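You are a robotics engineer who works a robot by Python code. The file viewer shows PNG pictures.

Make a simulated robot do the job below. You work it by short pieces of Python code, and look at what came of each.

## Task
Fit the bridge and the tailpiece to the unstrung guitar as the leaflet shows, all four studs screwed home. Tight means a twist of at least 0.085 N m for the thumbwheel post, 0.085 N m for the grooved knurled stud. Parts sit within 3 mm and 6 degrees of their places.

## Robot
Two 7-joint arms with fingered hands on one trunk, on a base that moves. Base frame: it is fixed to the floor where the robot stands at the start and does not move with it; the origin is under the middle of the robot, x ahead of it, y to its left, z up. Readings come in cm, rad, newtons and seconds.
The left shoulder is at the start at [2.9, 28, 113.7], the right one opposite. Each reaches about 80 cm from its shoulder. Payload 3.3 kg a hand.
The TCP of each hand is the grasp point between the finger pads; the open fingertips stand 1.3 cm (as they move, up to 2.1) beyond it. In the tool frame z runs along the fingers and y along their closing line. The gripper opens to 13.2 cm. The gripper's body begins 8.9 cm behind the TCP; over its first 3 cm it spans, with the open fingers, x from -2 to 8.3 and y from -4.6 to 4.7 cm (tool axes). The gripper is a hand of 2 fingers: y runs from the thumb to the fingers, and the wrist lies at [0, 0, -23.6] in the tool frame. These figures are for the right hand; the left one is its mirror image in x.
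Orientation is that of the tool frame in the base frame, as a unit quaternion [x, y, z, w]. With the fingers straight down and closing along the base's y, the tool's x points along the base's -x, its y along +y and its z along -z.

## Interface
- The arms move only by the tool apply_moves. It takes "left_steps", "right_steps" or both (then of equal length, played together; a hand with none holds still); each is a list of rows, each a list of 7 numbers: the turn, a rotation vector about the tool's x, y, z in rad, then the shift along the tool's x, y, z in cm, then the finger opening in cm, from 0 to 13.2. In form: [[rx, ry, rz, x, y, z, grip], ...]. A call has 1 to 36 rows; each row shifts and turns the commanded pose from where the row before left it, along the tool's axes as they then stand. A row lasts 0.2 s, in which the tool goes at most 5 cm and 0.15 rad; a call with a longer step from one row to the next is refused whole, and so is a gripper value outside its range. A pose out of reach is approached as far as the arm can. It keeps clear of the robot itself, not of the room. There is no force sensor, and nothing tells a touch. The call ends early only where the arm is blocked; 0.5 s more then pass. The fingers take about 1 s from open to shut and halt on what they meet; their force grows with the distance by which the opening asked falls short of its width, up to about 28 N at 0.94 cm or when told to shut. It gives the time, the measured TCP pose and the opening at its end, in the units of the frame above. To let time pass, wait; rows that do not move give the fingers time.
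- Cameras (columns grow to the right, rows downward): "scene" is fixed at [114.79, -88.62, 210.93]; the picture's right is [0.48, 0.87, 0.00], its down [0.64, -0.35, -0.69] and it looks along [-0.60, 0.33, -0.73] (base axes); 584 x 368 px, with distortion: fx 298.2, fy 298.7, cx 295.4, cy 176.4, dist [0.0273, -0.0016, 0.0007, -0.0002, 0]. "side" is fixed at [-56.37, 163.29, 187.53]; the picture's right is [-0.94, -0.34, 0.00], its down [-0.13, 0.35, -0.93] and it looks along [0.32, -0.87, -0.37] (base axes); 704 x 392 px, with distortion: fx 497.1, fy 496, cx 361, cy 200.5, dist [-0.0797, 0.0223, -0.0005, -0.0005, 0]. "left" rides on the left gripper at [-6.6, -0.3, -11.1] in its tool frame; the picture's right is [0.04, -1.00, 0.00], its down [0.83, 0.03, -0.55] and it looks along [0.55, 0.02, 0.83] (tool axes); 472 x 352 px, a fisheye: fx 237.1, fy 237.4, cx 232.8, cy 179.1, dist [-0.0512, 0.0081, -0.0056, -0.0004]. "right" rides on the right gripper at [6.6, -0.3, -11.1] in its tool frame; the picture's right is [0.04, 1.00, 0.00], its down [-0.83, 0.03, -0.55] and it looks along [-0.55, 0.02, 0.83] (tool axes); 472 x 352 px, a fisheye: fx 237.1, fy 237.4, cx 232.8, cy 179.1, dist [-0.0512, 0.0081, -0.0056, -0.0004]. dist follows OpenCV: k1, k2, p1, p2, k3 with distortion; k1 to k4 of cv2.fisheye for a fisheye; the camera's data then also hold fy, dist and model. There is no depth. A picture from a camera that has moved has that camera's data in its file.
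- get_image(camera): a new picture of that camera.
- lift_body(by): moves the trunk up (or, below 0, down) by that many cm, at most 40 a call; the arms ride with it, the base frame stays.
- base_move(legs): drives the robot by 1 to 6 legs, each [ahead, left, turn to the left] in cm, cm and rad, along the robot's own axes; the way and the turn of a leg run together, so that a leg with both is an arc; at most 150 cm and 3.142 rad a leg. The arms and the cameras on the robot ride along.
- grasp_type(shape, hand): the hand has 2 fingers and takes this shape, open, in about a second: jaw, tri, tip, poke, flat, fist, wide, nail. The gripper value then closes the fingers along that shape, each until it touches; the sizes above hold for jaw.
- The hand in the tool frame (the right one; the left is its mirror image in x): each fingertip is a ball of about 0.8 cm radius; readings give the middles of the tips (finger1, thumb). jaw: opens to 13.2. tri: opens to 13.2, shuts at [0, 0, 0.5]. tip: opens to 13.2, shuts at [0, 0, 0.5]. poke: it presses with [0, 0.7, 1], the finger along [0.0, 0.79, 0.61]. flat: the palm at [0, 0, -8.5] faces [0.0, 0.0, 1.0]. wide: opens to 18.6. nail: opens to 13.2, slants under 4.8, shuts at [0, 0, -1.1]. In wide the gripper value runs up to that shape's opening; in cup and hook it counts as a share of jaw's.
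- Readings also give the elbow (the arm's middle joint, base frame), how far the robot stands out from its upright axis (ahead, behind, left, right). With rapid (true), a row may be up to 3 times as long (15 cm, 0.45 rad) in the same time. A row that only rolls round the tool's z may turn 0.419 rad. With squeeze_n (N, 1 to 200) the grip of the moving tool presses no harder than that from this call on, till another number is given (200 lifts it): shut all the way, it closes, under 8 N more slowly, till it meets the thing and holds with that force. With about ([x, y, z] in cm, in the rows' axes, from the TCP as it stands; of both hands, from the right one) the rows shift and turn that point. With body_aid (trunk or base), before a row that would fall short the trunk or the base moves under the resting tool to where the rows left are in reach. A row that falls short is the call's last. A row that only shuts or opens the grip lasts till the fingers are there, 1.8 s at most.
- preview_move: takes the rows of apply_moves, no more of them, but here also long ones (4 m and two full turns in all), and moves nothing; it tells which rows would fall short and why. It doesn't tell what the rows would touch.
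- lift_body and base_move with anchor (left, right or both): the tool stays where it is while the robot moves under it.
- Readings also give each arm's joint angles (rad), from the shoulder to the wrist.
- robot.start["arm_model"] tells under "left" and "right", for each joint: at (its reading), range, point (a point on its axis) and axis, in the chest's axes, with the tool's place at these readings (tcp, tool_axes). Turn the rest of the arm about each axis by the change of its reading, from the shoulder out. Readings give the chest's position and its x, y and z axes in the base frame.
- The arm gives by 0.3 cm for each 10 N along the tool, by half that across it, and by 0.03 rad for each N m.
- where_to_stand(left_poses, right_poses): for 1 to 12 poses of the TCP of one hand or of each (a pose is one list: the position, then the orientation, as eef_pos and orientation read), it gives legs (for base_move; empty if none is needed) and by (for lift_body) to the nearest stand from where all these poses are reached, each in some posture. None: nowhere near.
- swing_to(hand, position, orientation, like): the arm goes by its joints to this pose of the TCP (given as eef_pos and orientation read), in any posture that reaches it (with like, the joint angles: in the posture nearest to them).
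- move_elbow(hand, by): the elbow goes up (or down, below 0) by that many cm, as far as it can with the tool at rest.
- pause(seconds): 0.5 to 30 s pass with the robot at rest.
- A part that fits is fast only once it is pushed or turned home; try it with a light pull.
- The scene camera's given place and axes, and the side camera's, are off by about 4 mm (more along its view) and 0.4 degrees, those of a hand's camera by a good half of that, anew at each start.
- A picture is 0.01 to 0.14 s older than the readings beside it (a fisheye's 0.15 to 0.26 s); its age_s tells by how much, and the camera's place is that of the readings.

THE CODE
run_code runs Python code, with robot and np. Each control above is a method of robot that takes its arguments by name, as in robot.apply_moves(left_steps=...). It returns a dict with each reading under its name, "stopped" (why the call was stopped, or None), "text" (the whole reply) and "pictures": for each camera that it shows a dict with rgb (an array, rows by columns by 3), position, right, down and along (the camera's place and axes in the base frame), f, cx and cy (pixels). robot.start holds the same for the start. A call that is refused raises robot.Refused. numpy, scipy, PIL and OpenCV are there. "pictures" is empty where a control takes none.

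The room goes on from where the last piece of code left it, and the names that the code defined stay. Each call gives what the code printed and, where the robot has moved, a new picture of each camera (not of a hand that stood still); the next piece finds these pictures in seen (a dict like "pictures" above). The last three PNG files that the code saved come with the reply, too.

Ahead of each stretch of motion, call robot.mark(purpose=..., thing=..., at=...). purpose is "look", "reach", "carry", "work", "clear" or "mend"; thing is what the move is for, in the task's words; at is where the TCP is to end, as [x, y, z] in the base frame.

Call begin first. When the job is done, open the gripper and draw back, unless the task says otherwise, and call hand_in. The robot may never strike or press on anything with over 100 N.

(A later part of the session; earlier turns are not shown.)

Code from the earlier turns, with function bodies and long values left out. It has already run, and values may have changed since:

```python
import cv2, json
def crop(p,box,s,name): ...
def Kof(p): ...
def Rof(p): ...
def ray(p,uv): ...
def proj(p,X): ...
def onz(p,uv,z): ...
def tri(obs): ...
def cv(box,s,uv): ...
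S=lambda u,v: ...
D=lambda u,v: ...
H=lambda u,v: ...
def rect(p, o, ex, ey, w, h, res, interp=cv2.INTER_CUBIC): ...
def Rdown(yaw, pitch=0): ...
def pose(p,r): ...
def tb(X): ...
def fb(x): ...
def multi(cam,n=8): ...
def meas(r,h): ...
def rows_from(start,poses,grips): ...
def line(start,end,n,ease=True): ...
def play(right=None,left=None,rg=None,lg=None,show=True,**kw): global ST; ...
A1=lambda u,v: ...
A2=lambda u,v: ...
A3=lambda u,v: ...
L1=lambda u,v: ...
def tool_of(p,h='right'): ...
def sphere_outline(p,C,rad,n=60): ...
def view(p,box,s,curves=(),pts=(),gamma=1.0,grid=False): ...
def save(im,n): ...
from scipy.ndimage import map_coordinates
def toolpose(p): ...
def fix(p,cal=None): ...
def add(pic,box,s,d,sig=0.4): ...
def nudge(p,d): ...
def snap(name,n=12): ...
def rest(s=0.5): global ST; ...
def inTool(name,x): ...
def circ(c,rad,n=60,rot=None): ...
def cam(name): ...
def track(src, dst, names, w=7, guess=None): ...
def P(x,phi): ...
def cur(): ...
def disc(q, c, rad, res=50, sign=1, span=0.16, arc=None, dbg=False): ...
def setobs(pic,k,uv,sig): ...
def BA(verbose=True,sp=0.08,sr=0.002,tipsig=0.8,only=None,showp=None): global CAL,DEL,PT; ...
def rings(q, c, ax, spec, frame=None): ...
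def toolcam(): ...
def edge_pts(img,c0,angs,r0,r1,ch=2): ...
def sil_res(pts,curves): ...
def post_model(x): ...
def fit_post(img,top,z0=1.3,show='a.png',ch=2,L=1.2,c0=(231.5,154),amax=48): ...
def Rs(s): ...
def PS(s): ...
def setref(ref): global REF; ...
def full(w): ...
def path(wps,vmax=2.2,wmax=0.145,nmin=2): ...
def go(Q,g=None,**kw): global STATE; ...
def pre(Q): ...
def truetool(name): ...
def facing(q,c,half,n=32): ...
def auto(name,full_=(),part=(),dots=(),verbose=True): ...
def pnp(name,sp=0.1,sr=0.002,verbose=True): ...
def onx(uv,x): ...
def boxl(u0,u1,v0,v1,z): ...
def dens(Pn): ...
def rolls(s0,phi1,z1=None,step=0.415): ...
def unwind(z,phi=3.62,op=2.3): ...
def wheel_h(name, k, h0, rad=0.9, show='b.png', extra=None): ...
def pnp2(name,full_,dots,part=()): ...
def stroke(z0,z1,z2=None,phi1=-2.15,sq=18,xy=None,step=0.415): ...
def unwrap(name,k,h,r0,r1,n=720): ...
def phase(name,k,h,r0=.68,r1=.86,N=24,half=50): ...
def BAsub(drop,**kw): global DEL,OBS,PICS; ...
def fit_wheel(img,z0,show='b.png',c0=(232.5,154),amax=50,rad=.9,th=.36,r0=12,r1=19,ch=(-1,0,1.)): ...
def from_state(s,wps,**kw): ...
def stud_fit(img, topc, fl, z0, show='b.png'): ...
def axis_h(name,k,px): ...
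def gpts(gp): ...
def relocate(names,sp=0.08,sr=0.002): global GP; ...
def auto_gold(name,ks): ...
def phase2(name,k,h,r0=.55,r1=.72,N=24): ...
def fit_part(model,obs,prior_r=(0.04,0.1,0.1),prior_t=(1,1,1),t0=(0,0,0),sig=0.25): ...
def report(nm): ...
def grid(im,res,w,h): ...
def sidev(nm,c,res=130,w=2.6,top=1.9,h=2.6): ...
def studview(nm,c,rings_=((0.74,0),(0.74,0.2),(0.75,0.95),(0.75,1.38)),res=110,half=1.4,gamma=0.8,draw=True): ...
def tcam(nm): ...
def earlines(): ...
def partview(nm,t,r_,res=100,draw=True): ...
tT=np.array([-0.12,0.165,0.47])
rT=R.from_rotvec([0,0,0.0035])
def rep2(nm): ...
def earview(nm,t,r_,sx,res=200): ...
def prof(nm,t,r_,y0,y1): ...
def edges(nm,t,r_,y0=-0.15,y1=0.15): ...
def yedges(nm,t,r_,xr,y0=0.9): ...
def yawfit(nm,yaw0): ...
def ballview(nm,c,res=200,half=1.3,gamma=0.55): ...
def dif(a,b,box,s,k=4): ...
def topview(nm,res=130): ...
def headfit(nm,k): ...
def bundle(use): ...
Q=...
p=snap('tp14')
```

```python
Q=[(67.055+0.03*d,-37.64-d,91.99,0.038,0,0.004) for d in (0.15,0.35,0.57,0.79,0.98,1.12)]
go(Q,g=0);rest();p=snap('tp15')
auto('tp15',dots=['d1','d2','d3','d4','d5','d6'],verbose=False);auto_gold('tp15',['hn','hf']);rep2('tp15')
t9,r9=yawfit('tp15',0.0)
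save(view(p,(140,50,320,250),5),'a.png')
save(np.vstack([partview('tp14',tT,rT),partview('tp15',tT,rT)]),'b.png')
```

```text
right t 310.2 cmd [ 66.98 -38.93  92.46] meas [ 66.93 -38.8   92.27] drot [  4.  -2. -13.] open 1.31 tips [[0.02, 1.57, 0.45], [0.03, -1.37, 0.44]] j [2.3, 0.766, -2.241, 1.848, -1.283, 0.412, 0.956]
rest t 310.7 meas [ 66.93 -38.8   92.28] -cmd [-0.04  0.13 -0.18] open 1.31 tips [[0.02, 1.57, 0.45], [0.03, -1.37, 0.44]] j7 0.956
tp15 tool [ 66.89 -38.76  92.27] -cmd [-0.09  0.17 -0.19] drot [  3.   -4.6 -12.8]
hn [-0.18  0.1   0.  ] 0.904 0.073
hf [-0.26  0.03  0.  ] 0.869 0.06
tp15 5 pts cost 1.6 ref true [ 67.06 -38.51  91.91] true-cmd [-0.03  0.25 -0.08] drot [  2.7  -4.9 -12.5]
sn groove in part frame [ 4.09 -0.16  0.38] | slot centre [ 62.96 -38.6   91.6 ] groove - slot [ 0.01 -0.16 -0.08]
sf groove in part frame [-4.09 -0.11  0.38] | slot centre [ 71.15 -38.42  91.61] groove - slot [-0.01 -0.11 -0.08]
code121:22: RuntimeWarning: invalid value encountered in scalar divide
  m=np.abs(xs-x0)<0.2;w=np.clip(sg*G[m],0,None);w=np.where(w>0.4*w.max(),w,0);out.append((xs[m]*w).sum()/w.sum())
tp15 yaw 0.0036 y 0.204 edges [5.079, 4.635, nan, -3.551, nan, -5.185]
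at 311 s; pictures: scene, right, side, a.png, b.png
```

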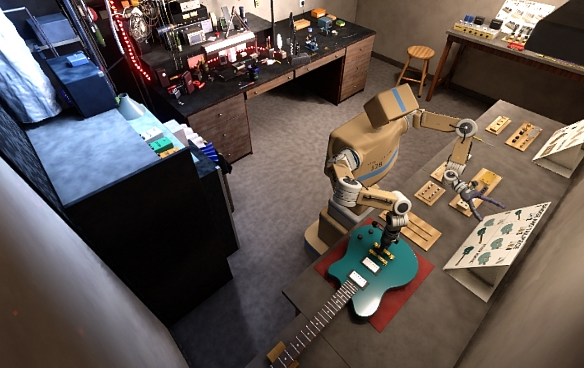

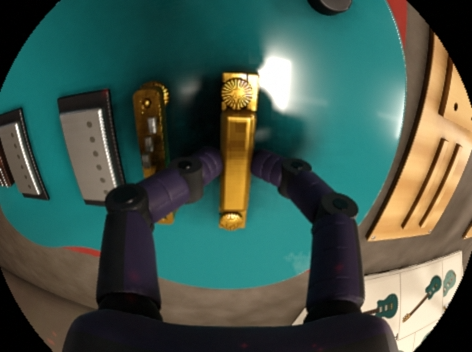

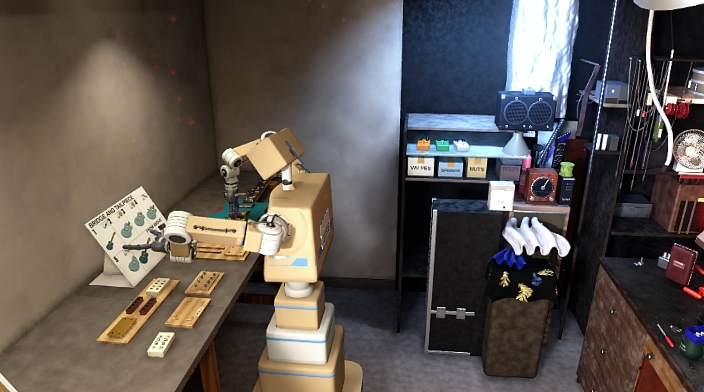

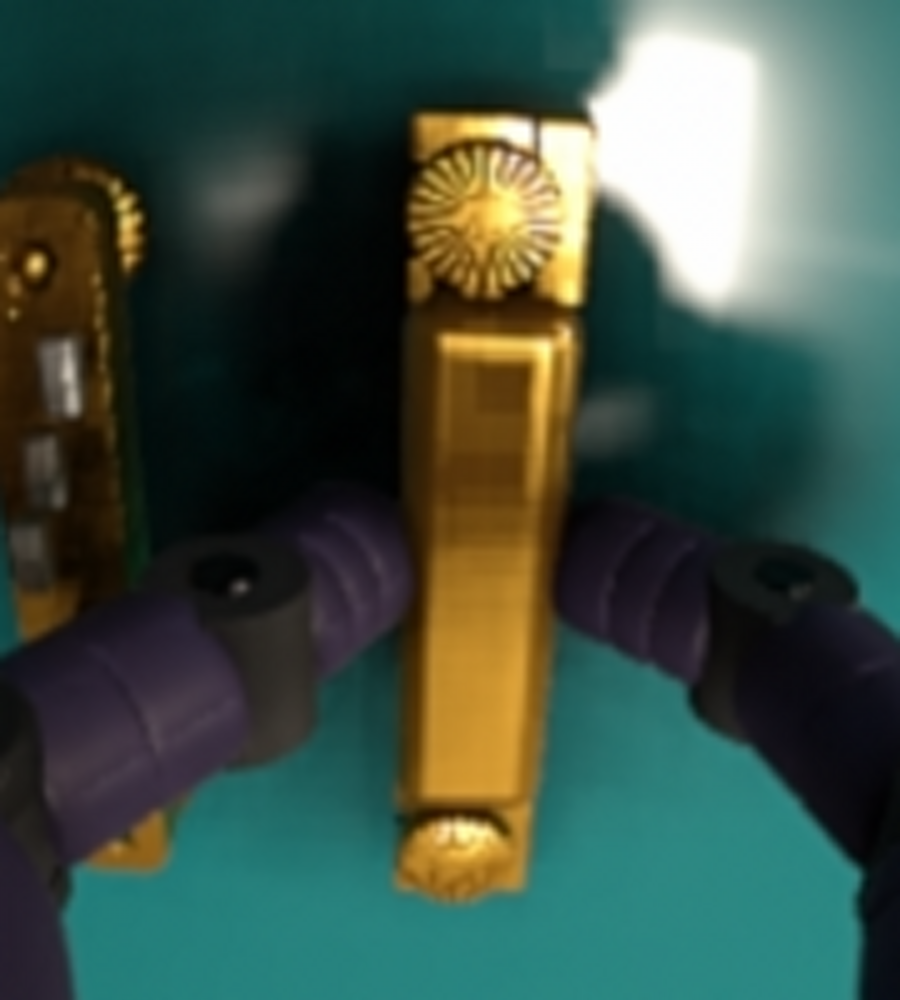

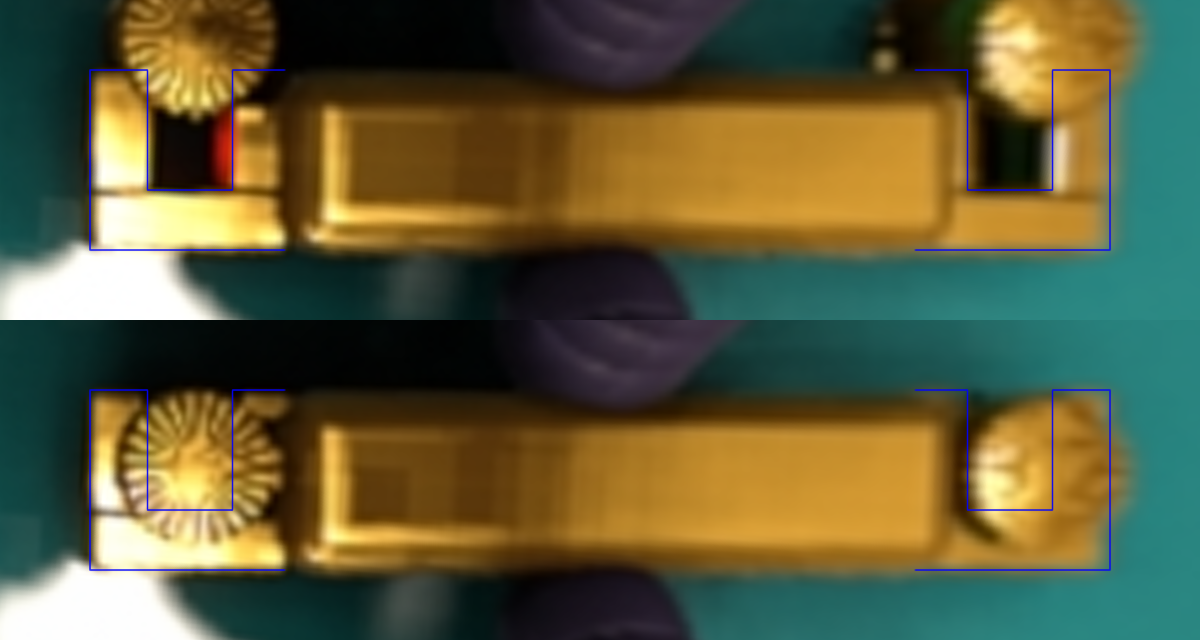

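```python
Q=[(67.055+0.03*d,-37.64-d,91.99,0.04,0,0.004) for d in (1.24,1.35,1.44,1.44)]
go(Q,g=0);rest();p=snap('tp16')
auto('tp16',dots=['d1','d2','d3','d4','d5','d6'],verbose=False);rep2('tp16')
print(yedges('tp16',tT,rT,(3.4,4.2)),yedges('tp16',tT,rT,(-4.8,-3.7)),yedges('tp15',tT,rT,(3.4,4.2)))
save(view(p,(140,50,320,250),5),'a.png')
save(np.vstack([partview('tp15',tT,rT),partview('tp16',tT,rT)]),'b.png')
```

```text
right t 311.6 cmd [ 66.99 -39.25  92.46] meas [ 66.91 -38.92  92.43] drot [ 6. -3. -1.] open 1.3 tips [[0.04, 1.68, 0.47], [0.02, -1.26, 0.37]] j [2.302, 0.773, -2.244, 1.845, -1.283, 0.414, 0.935]
rest t 312.1 meas [ 66.91 -38.92  92.43] -cmd [-0.08  0.33 -0.03] open 1.31 tips [[0.04, 1.68, 0.47], [0.02, -1.26, 0.37]] j7 0.935
tp16 tool [ 66.92 -38.96  92.27] -cmd [-0.07  0.29 -0.19] drot [ 6.6 -2.4 -5.4]
tp16 5 pts cost 2.3 ref true [ 67.07 -38.66  91.92] true-cmd [-0.03  0.42 -0.07] drot [ 6.2 -2.6 -4.9]
sn groove in part frame [4.1  0.02 0.4 ] | slot centre [ 62.97 -38.79  91.63] groove - slot [ 0.    0.02 -0.1 ]
sf groove in part frame [-4.08 -0.01  0.39] | slot centre [ 71.17 -38.53  91.62] groove - slot [-0.02 -0.01 -0.09]
1.0136823056210926 0.9687196647297946 0.9091491475956948
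at 312 s; pictures: scene, side, a.png, b.png
```

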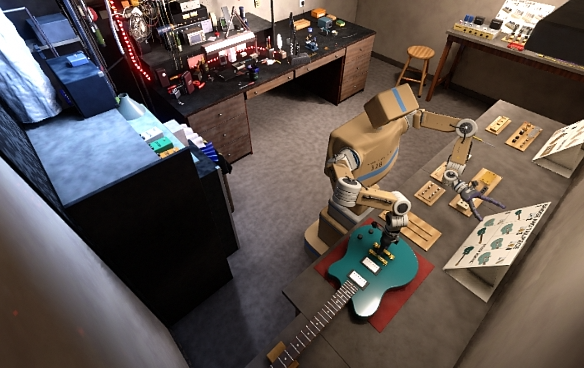

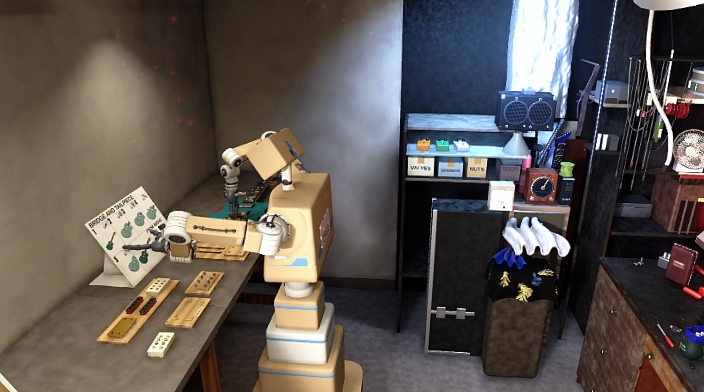

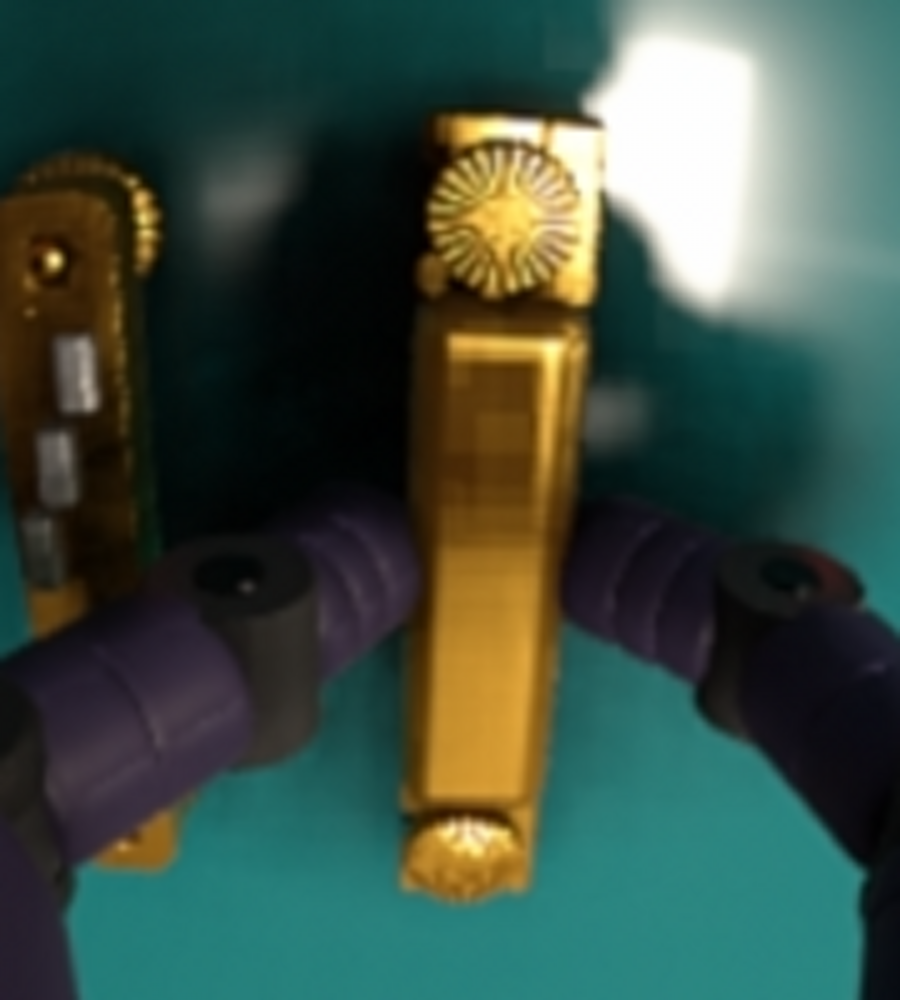

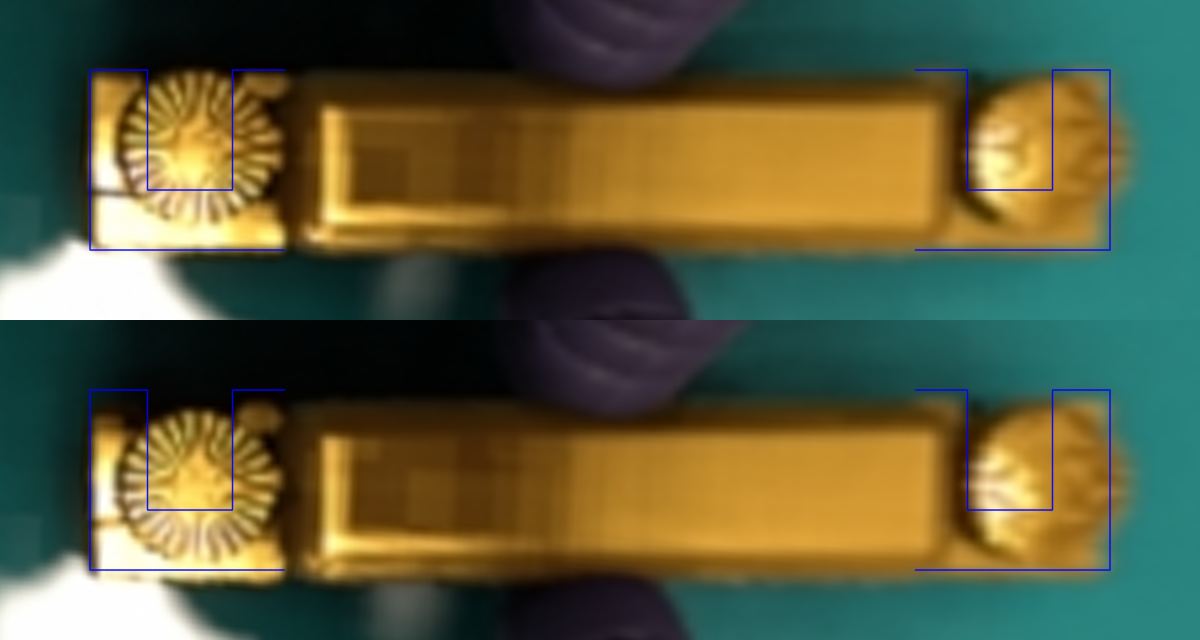

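```python
robot.mark(purpose='clear',thing='tailpiece',at=fb([66,-39,102]).tolist())
Q=[(67.09,-38.93,91.99,0.04,0,0.004),(67.09,-38.93,91.99,0.04,0,0.004),(67.08,-38.62,92.3,0.04,0,0.004)]
Q2=from_state(np.array(Q[-1]),[(67.05,-38.6,94.5,0.04,0,0),(66.6,-38.9,98.5,0.04,0,0)],vmax=2.2)
g=[0,2.5,2.8]+[2.8]+list(np.linspace(3.2,7,len(Q2)-1))
print(np.round(Q2,2),g)
go(Q+Q2,g=g);rest();p=snap('f1')
save(view(p,(0,0,472,352),2),'a.png')
save(view(p,(140,40,300,200),6),'b.png')
```

```text
[[ 67.07 -38.6   93.38   0.04   0.     0.  ]
 [ 67.04 -38.6   94.71   0.04   0.     0.  ]
 [ 66.94 -38.66  96.13   0.04   0.     0.  ]
 [ 66.77 -38.77  97.44   0.04   0.     0.  ]
 [ 66.6  -38.9   98.5    0.04   0.     0.  ]] [0, 2.5, 2.8, 2.8, np.float64(3.2), np.float64(4.466666666666667), np.float64(5.733333333333333), np.float64(7.0)]
right t 314.8 cmd [ 66.49 -39.07  98.97] meas [ 66.25 -39.01  98.78] drot [ 2. -0. -7.] open 6.92 tips [[0.04, 4.28, 0.51], [0.01, -4.3, 0.53]] j [2.494, 0.714, -2.292, 1.806, -1.349, 0.588, 0.89]
rest t 315.3 meas [ 66.28 -39.01  98.81] -cmd [-0.21  0.06 -0.16] open 6.95 tips [[0.04, 4.28, 0.51], [0.01, -4.3, 0.53]] j7 0.888
f1 tool [ 66.49 -38.96  98.8 ] -cmd [ 0.    0.11 -0.17] drot [ 2.6  0.8 -6. ]
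at 315 s; pictures: scene, right, side, a.png, b.png
```

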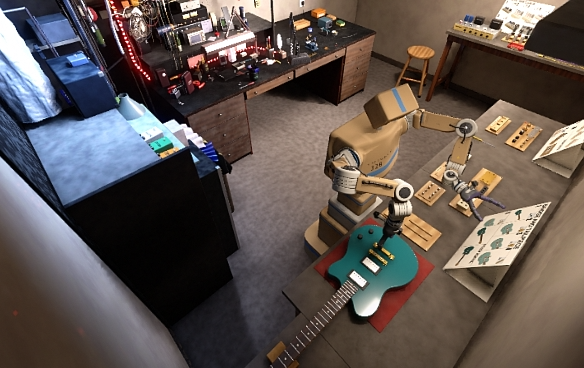

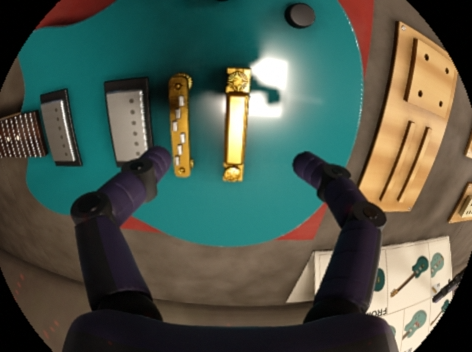

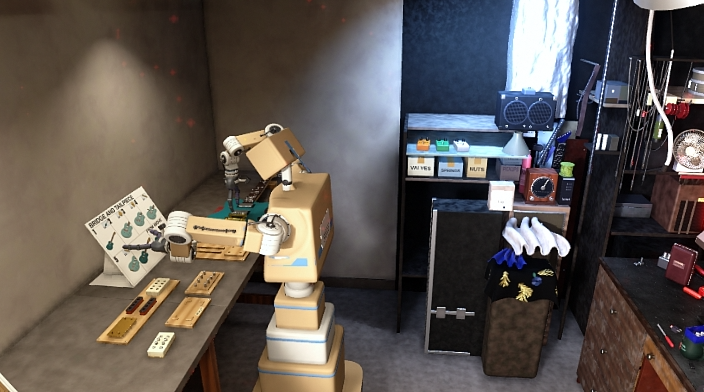

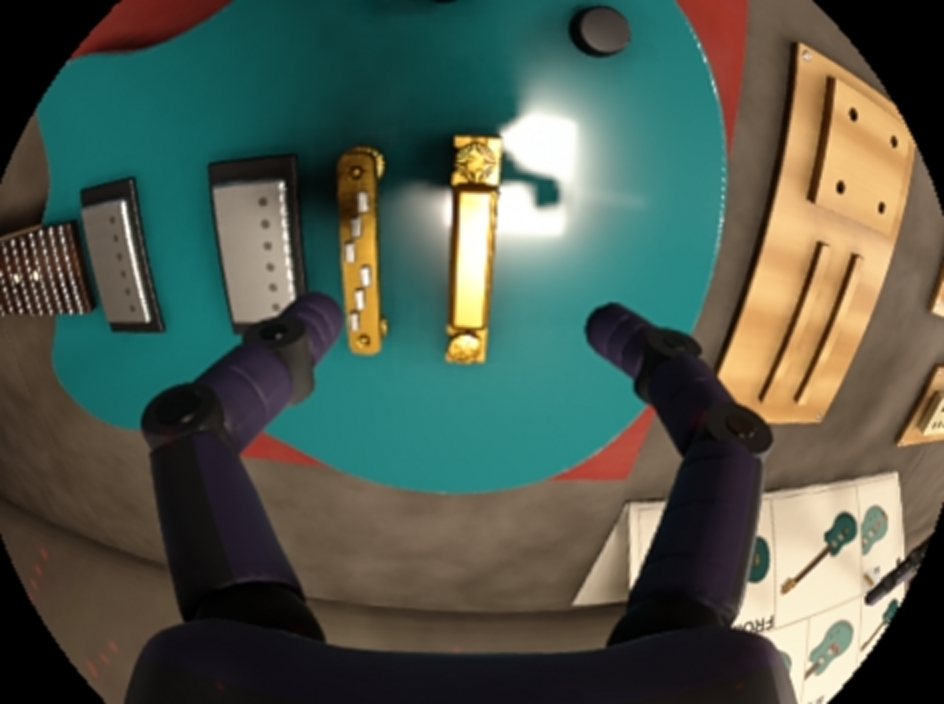

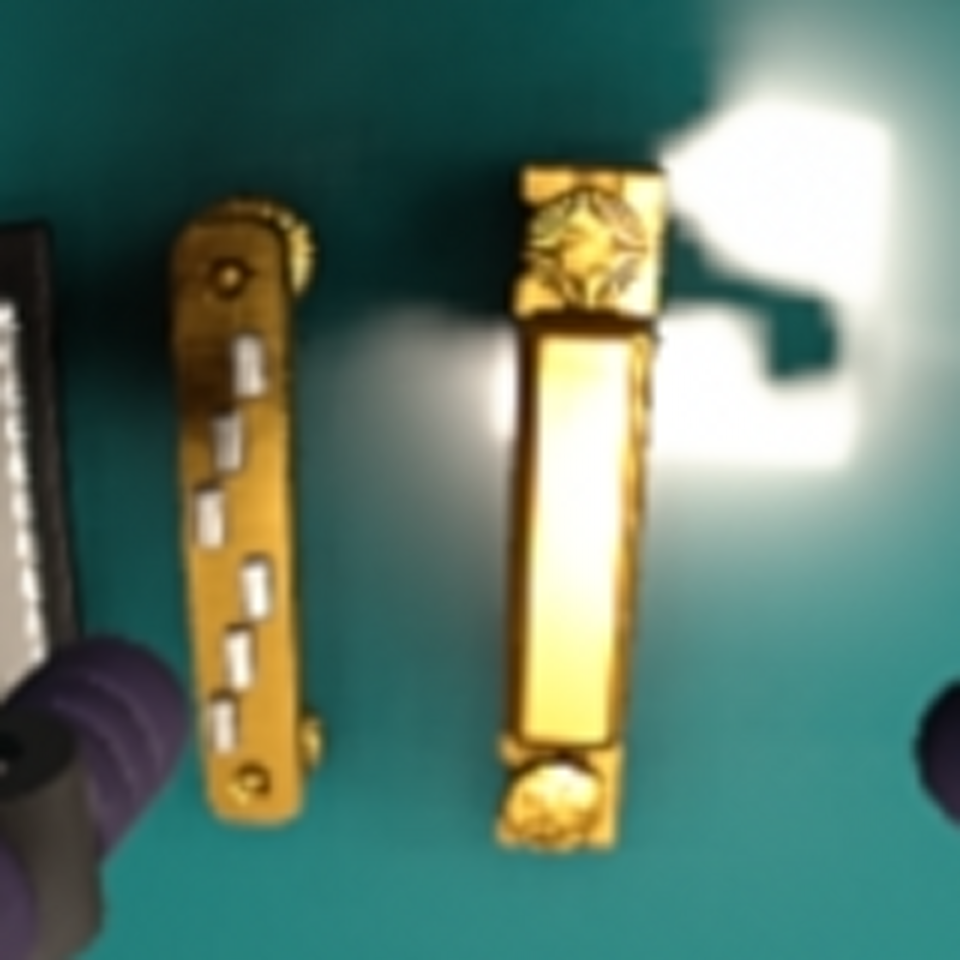

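```python
auto('f1',dots=['d1','d2','d3','d4','d5','d6'],verbose=False);pnp('f1')
vb=lambda a:fb(a)-fb([0,0,0])
yw=0.028;eu=np.array([np.cos(yw),np.sin(yw),0]);ev=np.array([-np.sin(yw),np.cos(yw),0])
def strip(nm,c,z,marks,res=100):
    c=np.array([c[0],c[1],z]);o=c-6*eu-1.6*ev
    im=rect(cam(nm),fb(o),vb(eu),vb(ev),12,3.2,res).copy()
    for m in marks:
        d=m-o;cv2.drawMarker(im,(int(d@eu*res),int(d@ev*res)),(0,0,255),cv2.MARKER_CROSS,25,1)
    return im
cs=(PT['sn']+PT['sf'])/2;cp_=(PT['pn']+PT['pf'])/2
A=strip('f1',cs,91.75,[PT['sn'],PT['sf']]+[cs+a*eu+b*ev for a in (-5.1,5.1) for b in (-0.8,1.0)])
Bv=strip('f1',cp_,92.3,[PT['pn'],PT['pf']])
save(np.vstack([A,Bv]),'a.png')
def knurl(nm,k):
    q=cam(nm);th=np.linspace(0,2*np.pi,720,endpoint=False);rr=np.linspace(0.5,0.68,8)
    X=PT[k]+np.stack([np.cos(th)[:,None]*rr,np.sin(th)[:,None]*rr,0*th[:,None]*rr],-1)
    uv=proj(q,fb(X.reshape(-1,3)));g=np.log(q['rgb'].astype(float).sum(2)+20)
    I=map_coordinates(g,[uv[:,1],uv[:,0]],order=3).reshape(720,-1).mean(1);F=np.fft.rfft(I)
    n=16+np.abs(F[16:40]).argmax();return n,round(float(np.degrees(-np.angle(F[n]))/n),1),round(float(abs(F[n]))/360,3)
for nm in ('b7','tp3','tp4','tp5','tp9','tp11','tp14','tp15','tp16'): print(nm,knurl(nm,'hn'))
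save(view(multi('left',8),(40,0,450,330),3),'b.png')
```

```text
f1 6 pts cost 1.3 ref true [ 66.61 -38.73  98.34] true-cmd [ 0.01  0.17 -0.16] drot [ 2.7  0.7 -6. ]
b7 (np.int64(24), -5.5, 0.057)
tp3 (np.int64(23), 5.6, 0.099)
tp4 (np.int64(24), -5.4, 0.119)
tp5 (np.int64(24), -5.5, 0.189)
tp9 (np.int64(24), -5.4, 0.131)
tp11 (np.int64(24), -5.6, 0.138)
tp14 (np.int64(24), -5.7, 0.166)
tp15 (np.int64(23), -3.6, 0.167)
tp16 (np.int64(24), -5.5, 0.161)
at 315 s; pictures: a.png, b.png
```

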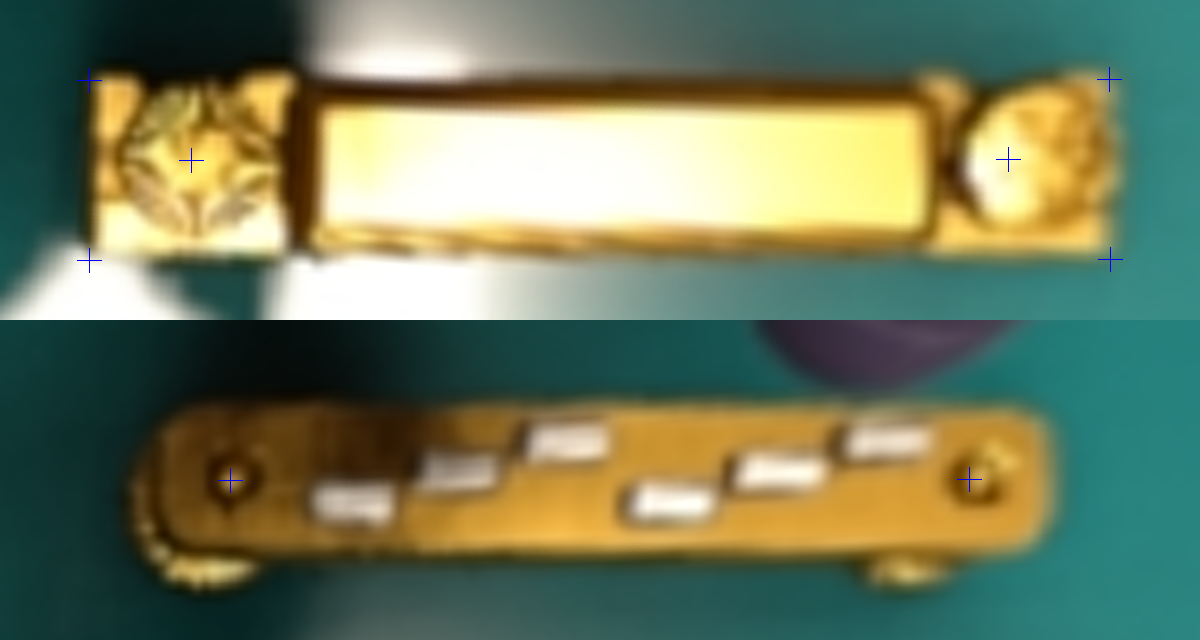

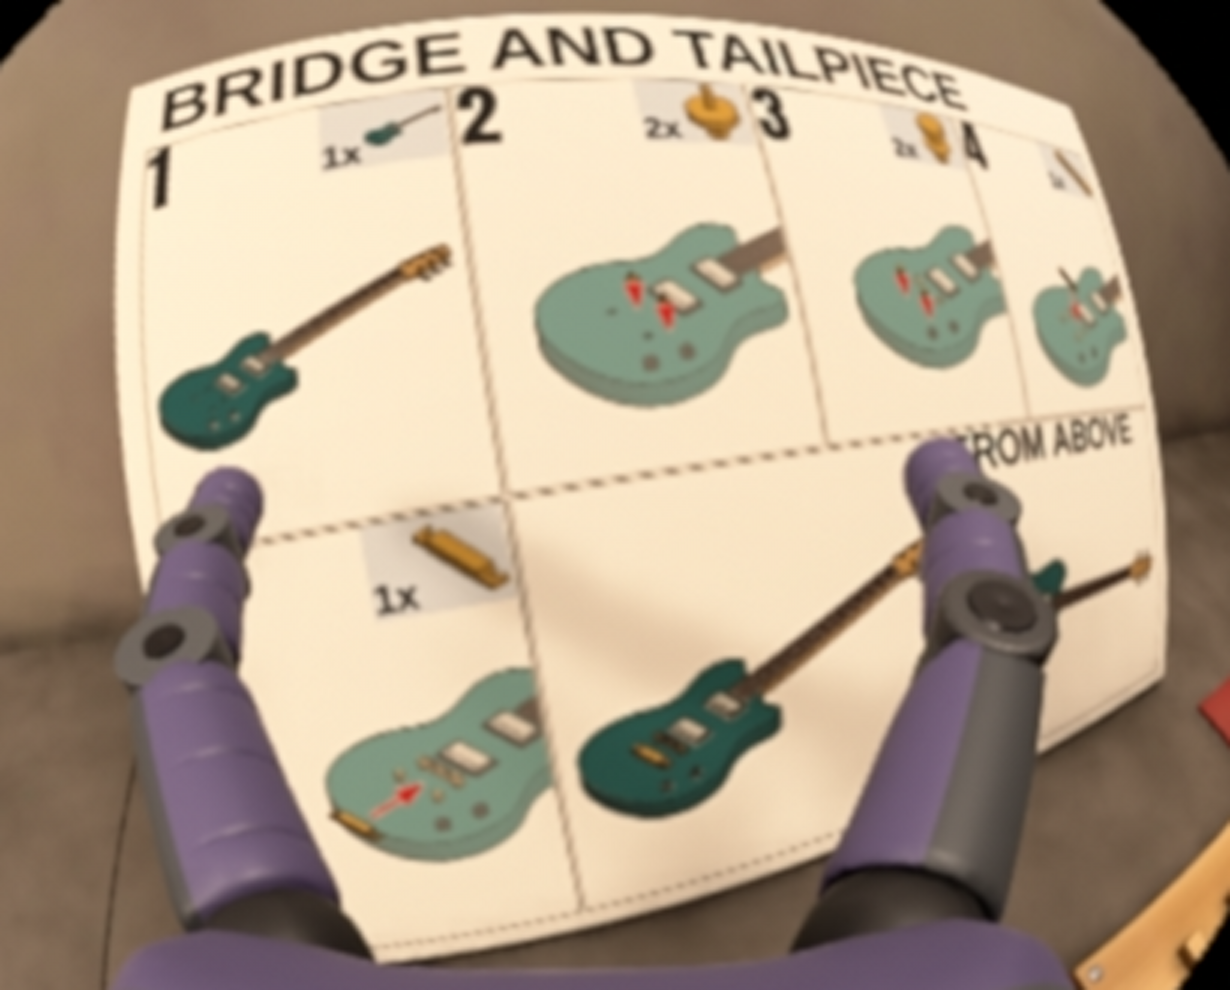

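```python
robot.mark(purpose='clear',thing='guitar',at=fb([57,-38,107]).tolist())
Q=list(path([(64,-38.7,103,0.04,0,0),(57,-38,106.5,0.04,0,0)],vmax=3.0))
pre(Q)
go(Q,g=np.linspace(7.5,9,len(Q)));r=rest(1.0)
p=snap('f2');save(view(p,(120,100,360,300),4),'a.png')
save(view(multi('scene',8),(250,150,560,368),4),'b.png')
```

```text
7 every row is in reach
right fingertips at the last pose, as now bent (base frame): [[63.0, -19.3, 106.2], [65.3, -27.5, 106.2]]
right t 317.1 cmd [ 56.89 -38.17 106.97] meas [ 56.85 -38.02 106.73] drot [ 4. -4. -5.] open 8.79 tips [[0.04, 5.36, 0.53], [0.04, -5.23, 0.49]] j [2.883, 0.796, -2.255, 2.114, -1.482, 0.84, 1.025]
rest t 318.1 meas [ 56.86 -38.02 106.72] -cmd [-0.02  0.15 -0.25] open 8.79 tips [[0.04, 5.36, 0.53], [0.04, -5.23, 0.49]] j7 1.023
f2 tool [ 56.89 -37.91 106.7 ] -cmd [ 0.    0.26 -0.27] drot [ 4.6 -4.7 -7.9]
at 318 s; pictures: scene, right, left, side, a.png, b.png
```

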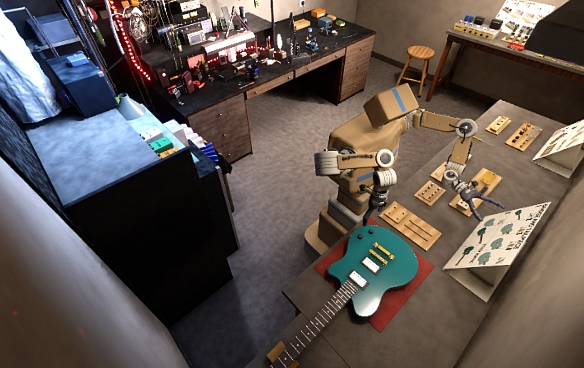

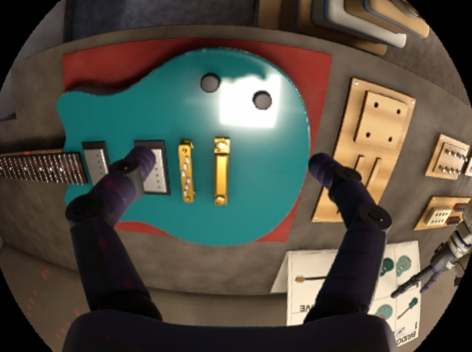

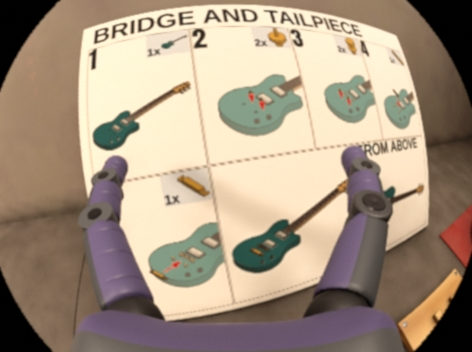

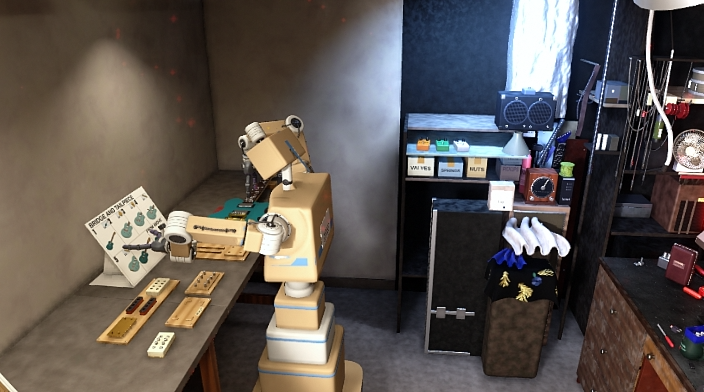

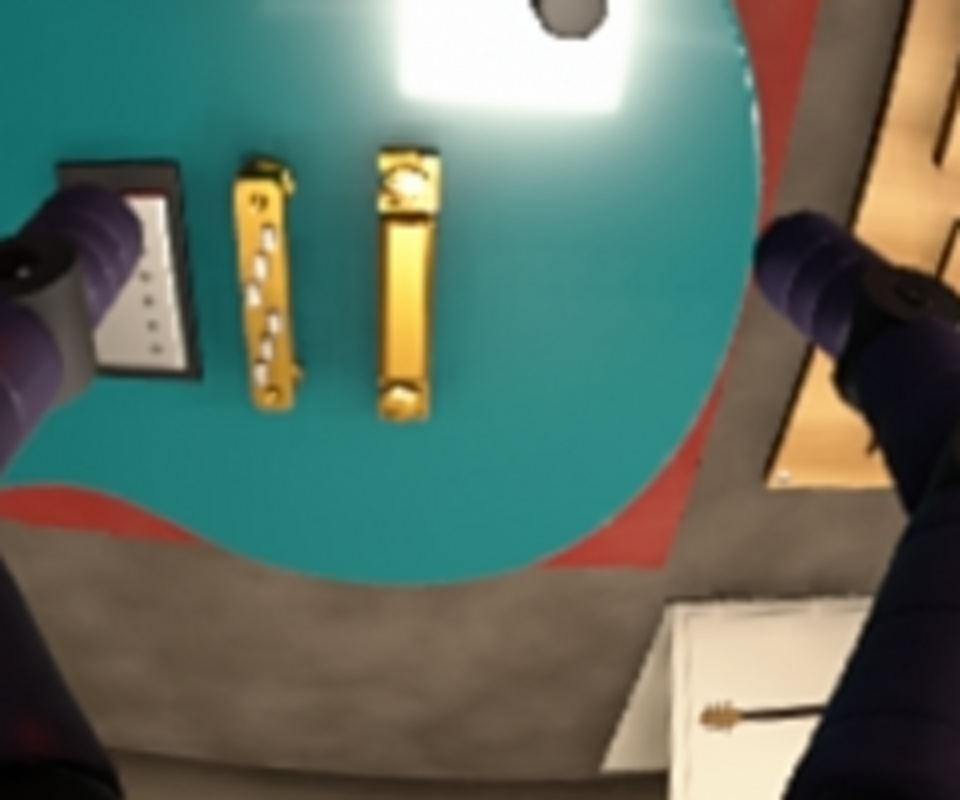

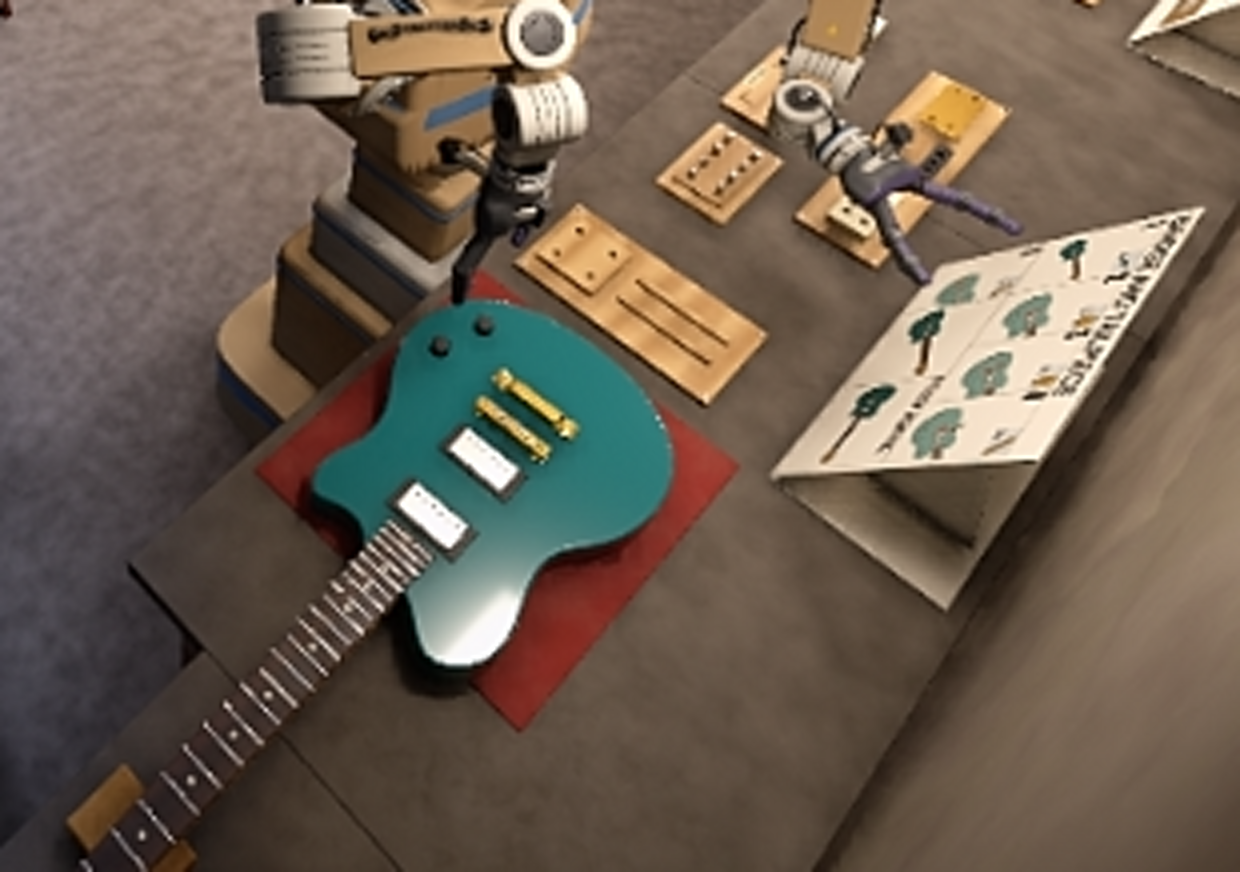

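Request:
hand_in()

```text
Handed in.
```

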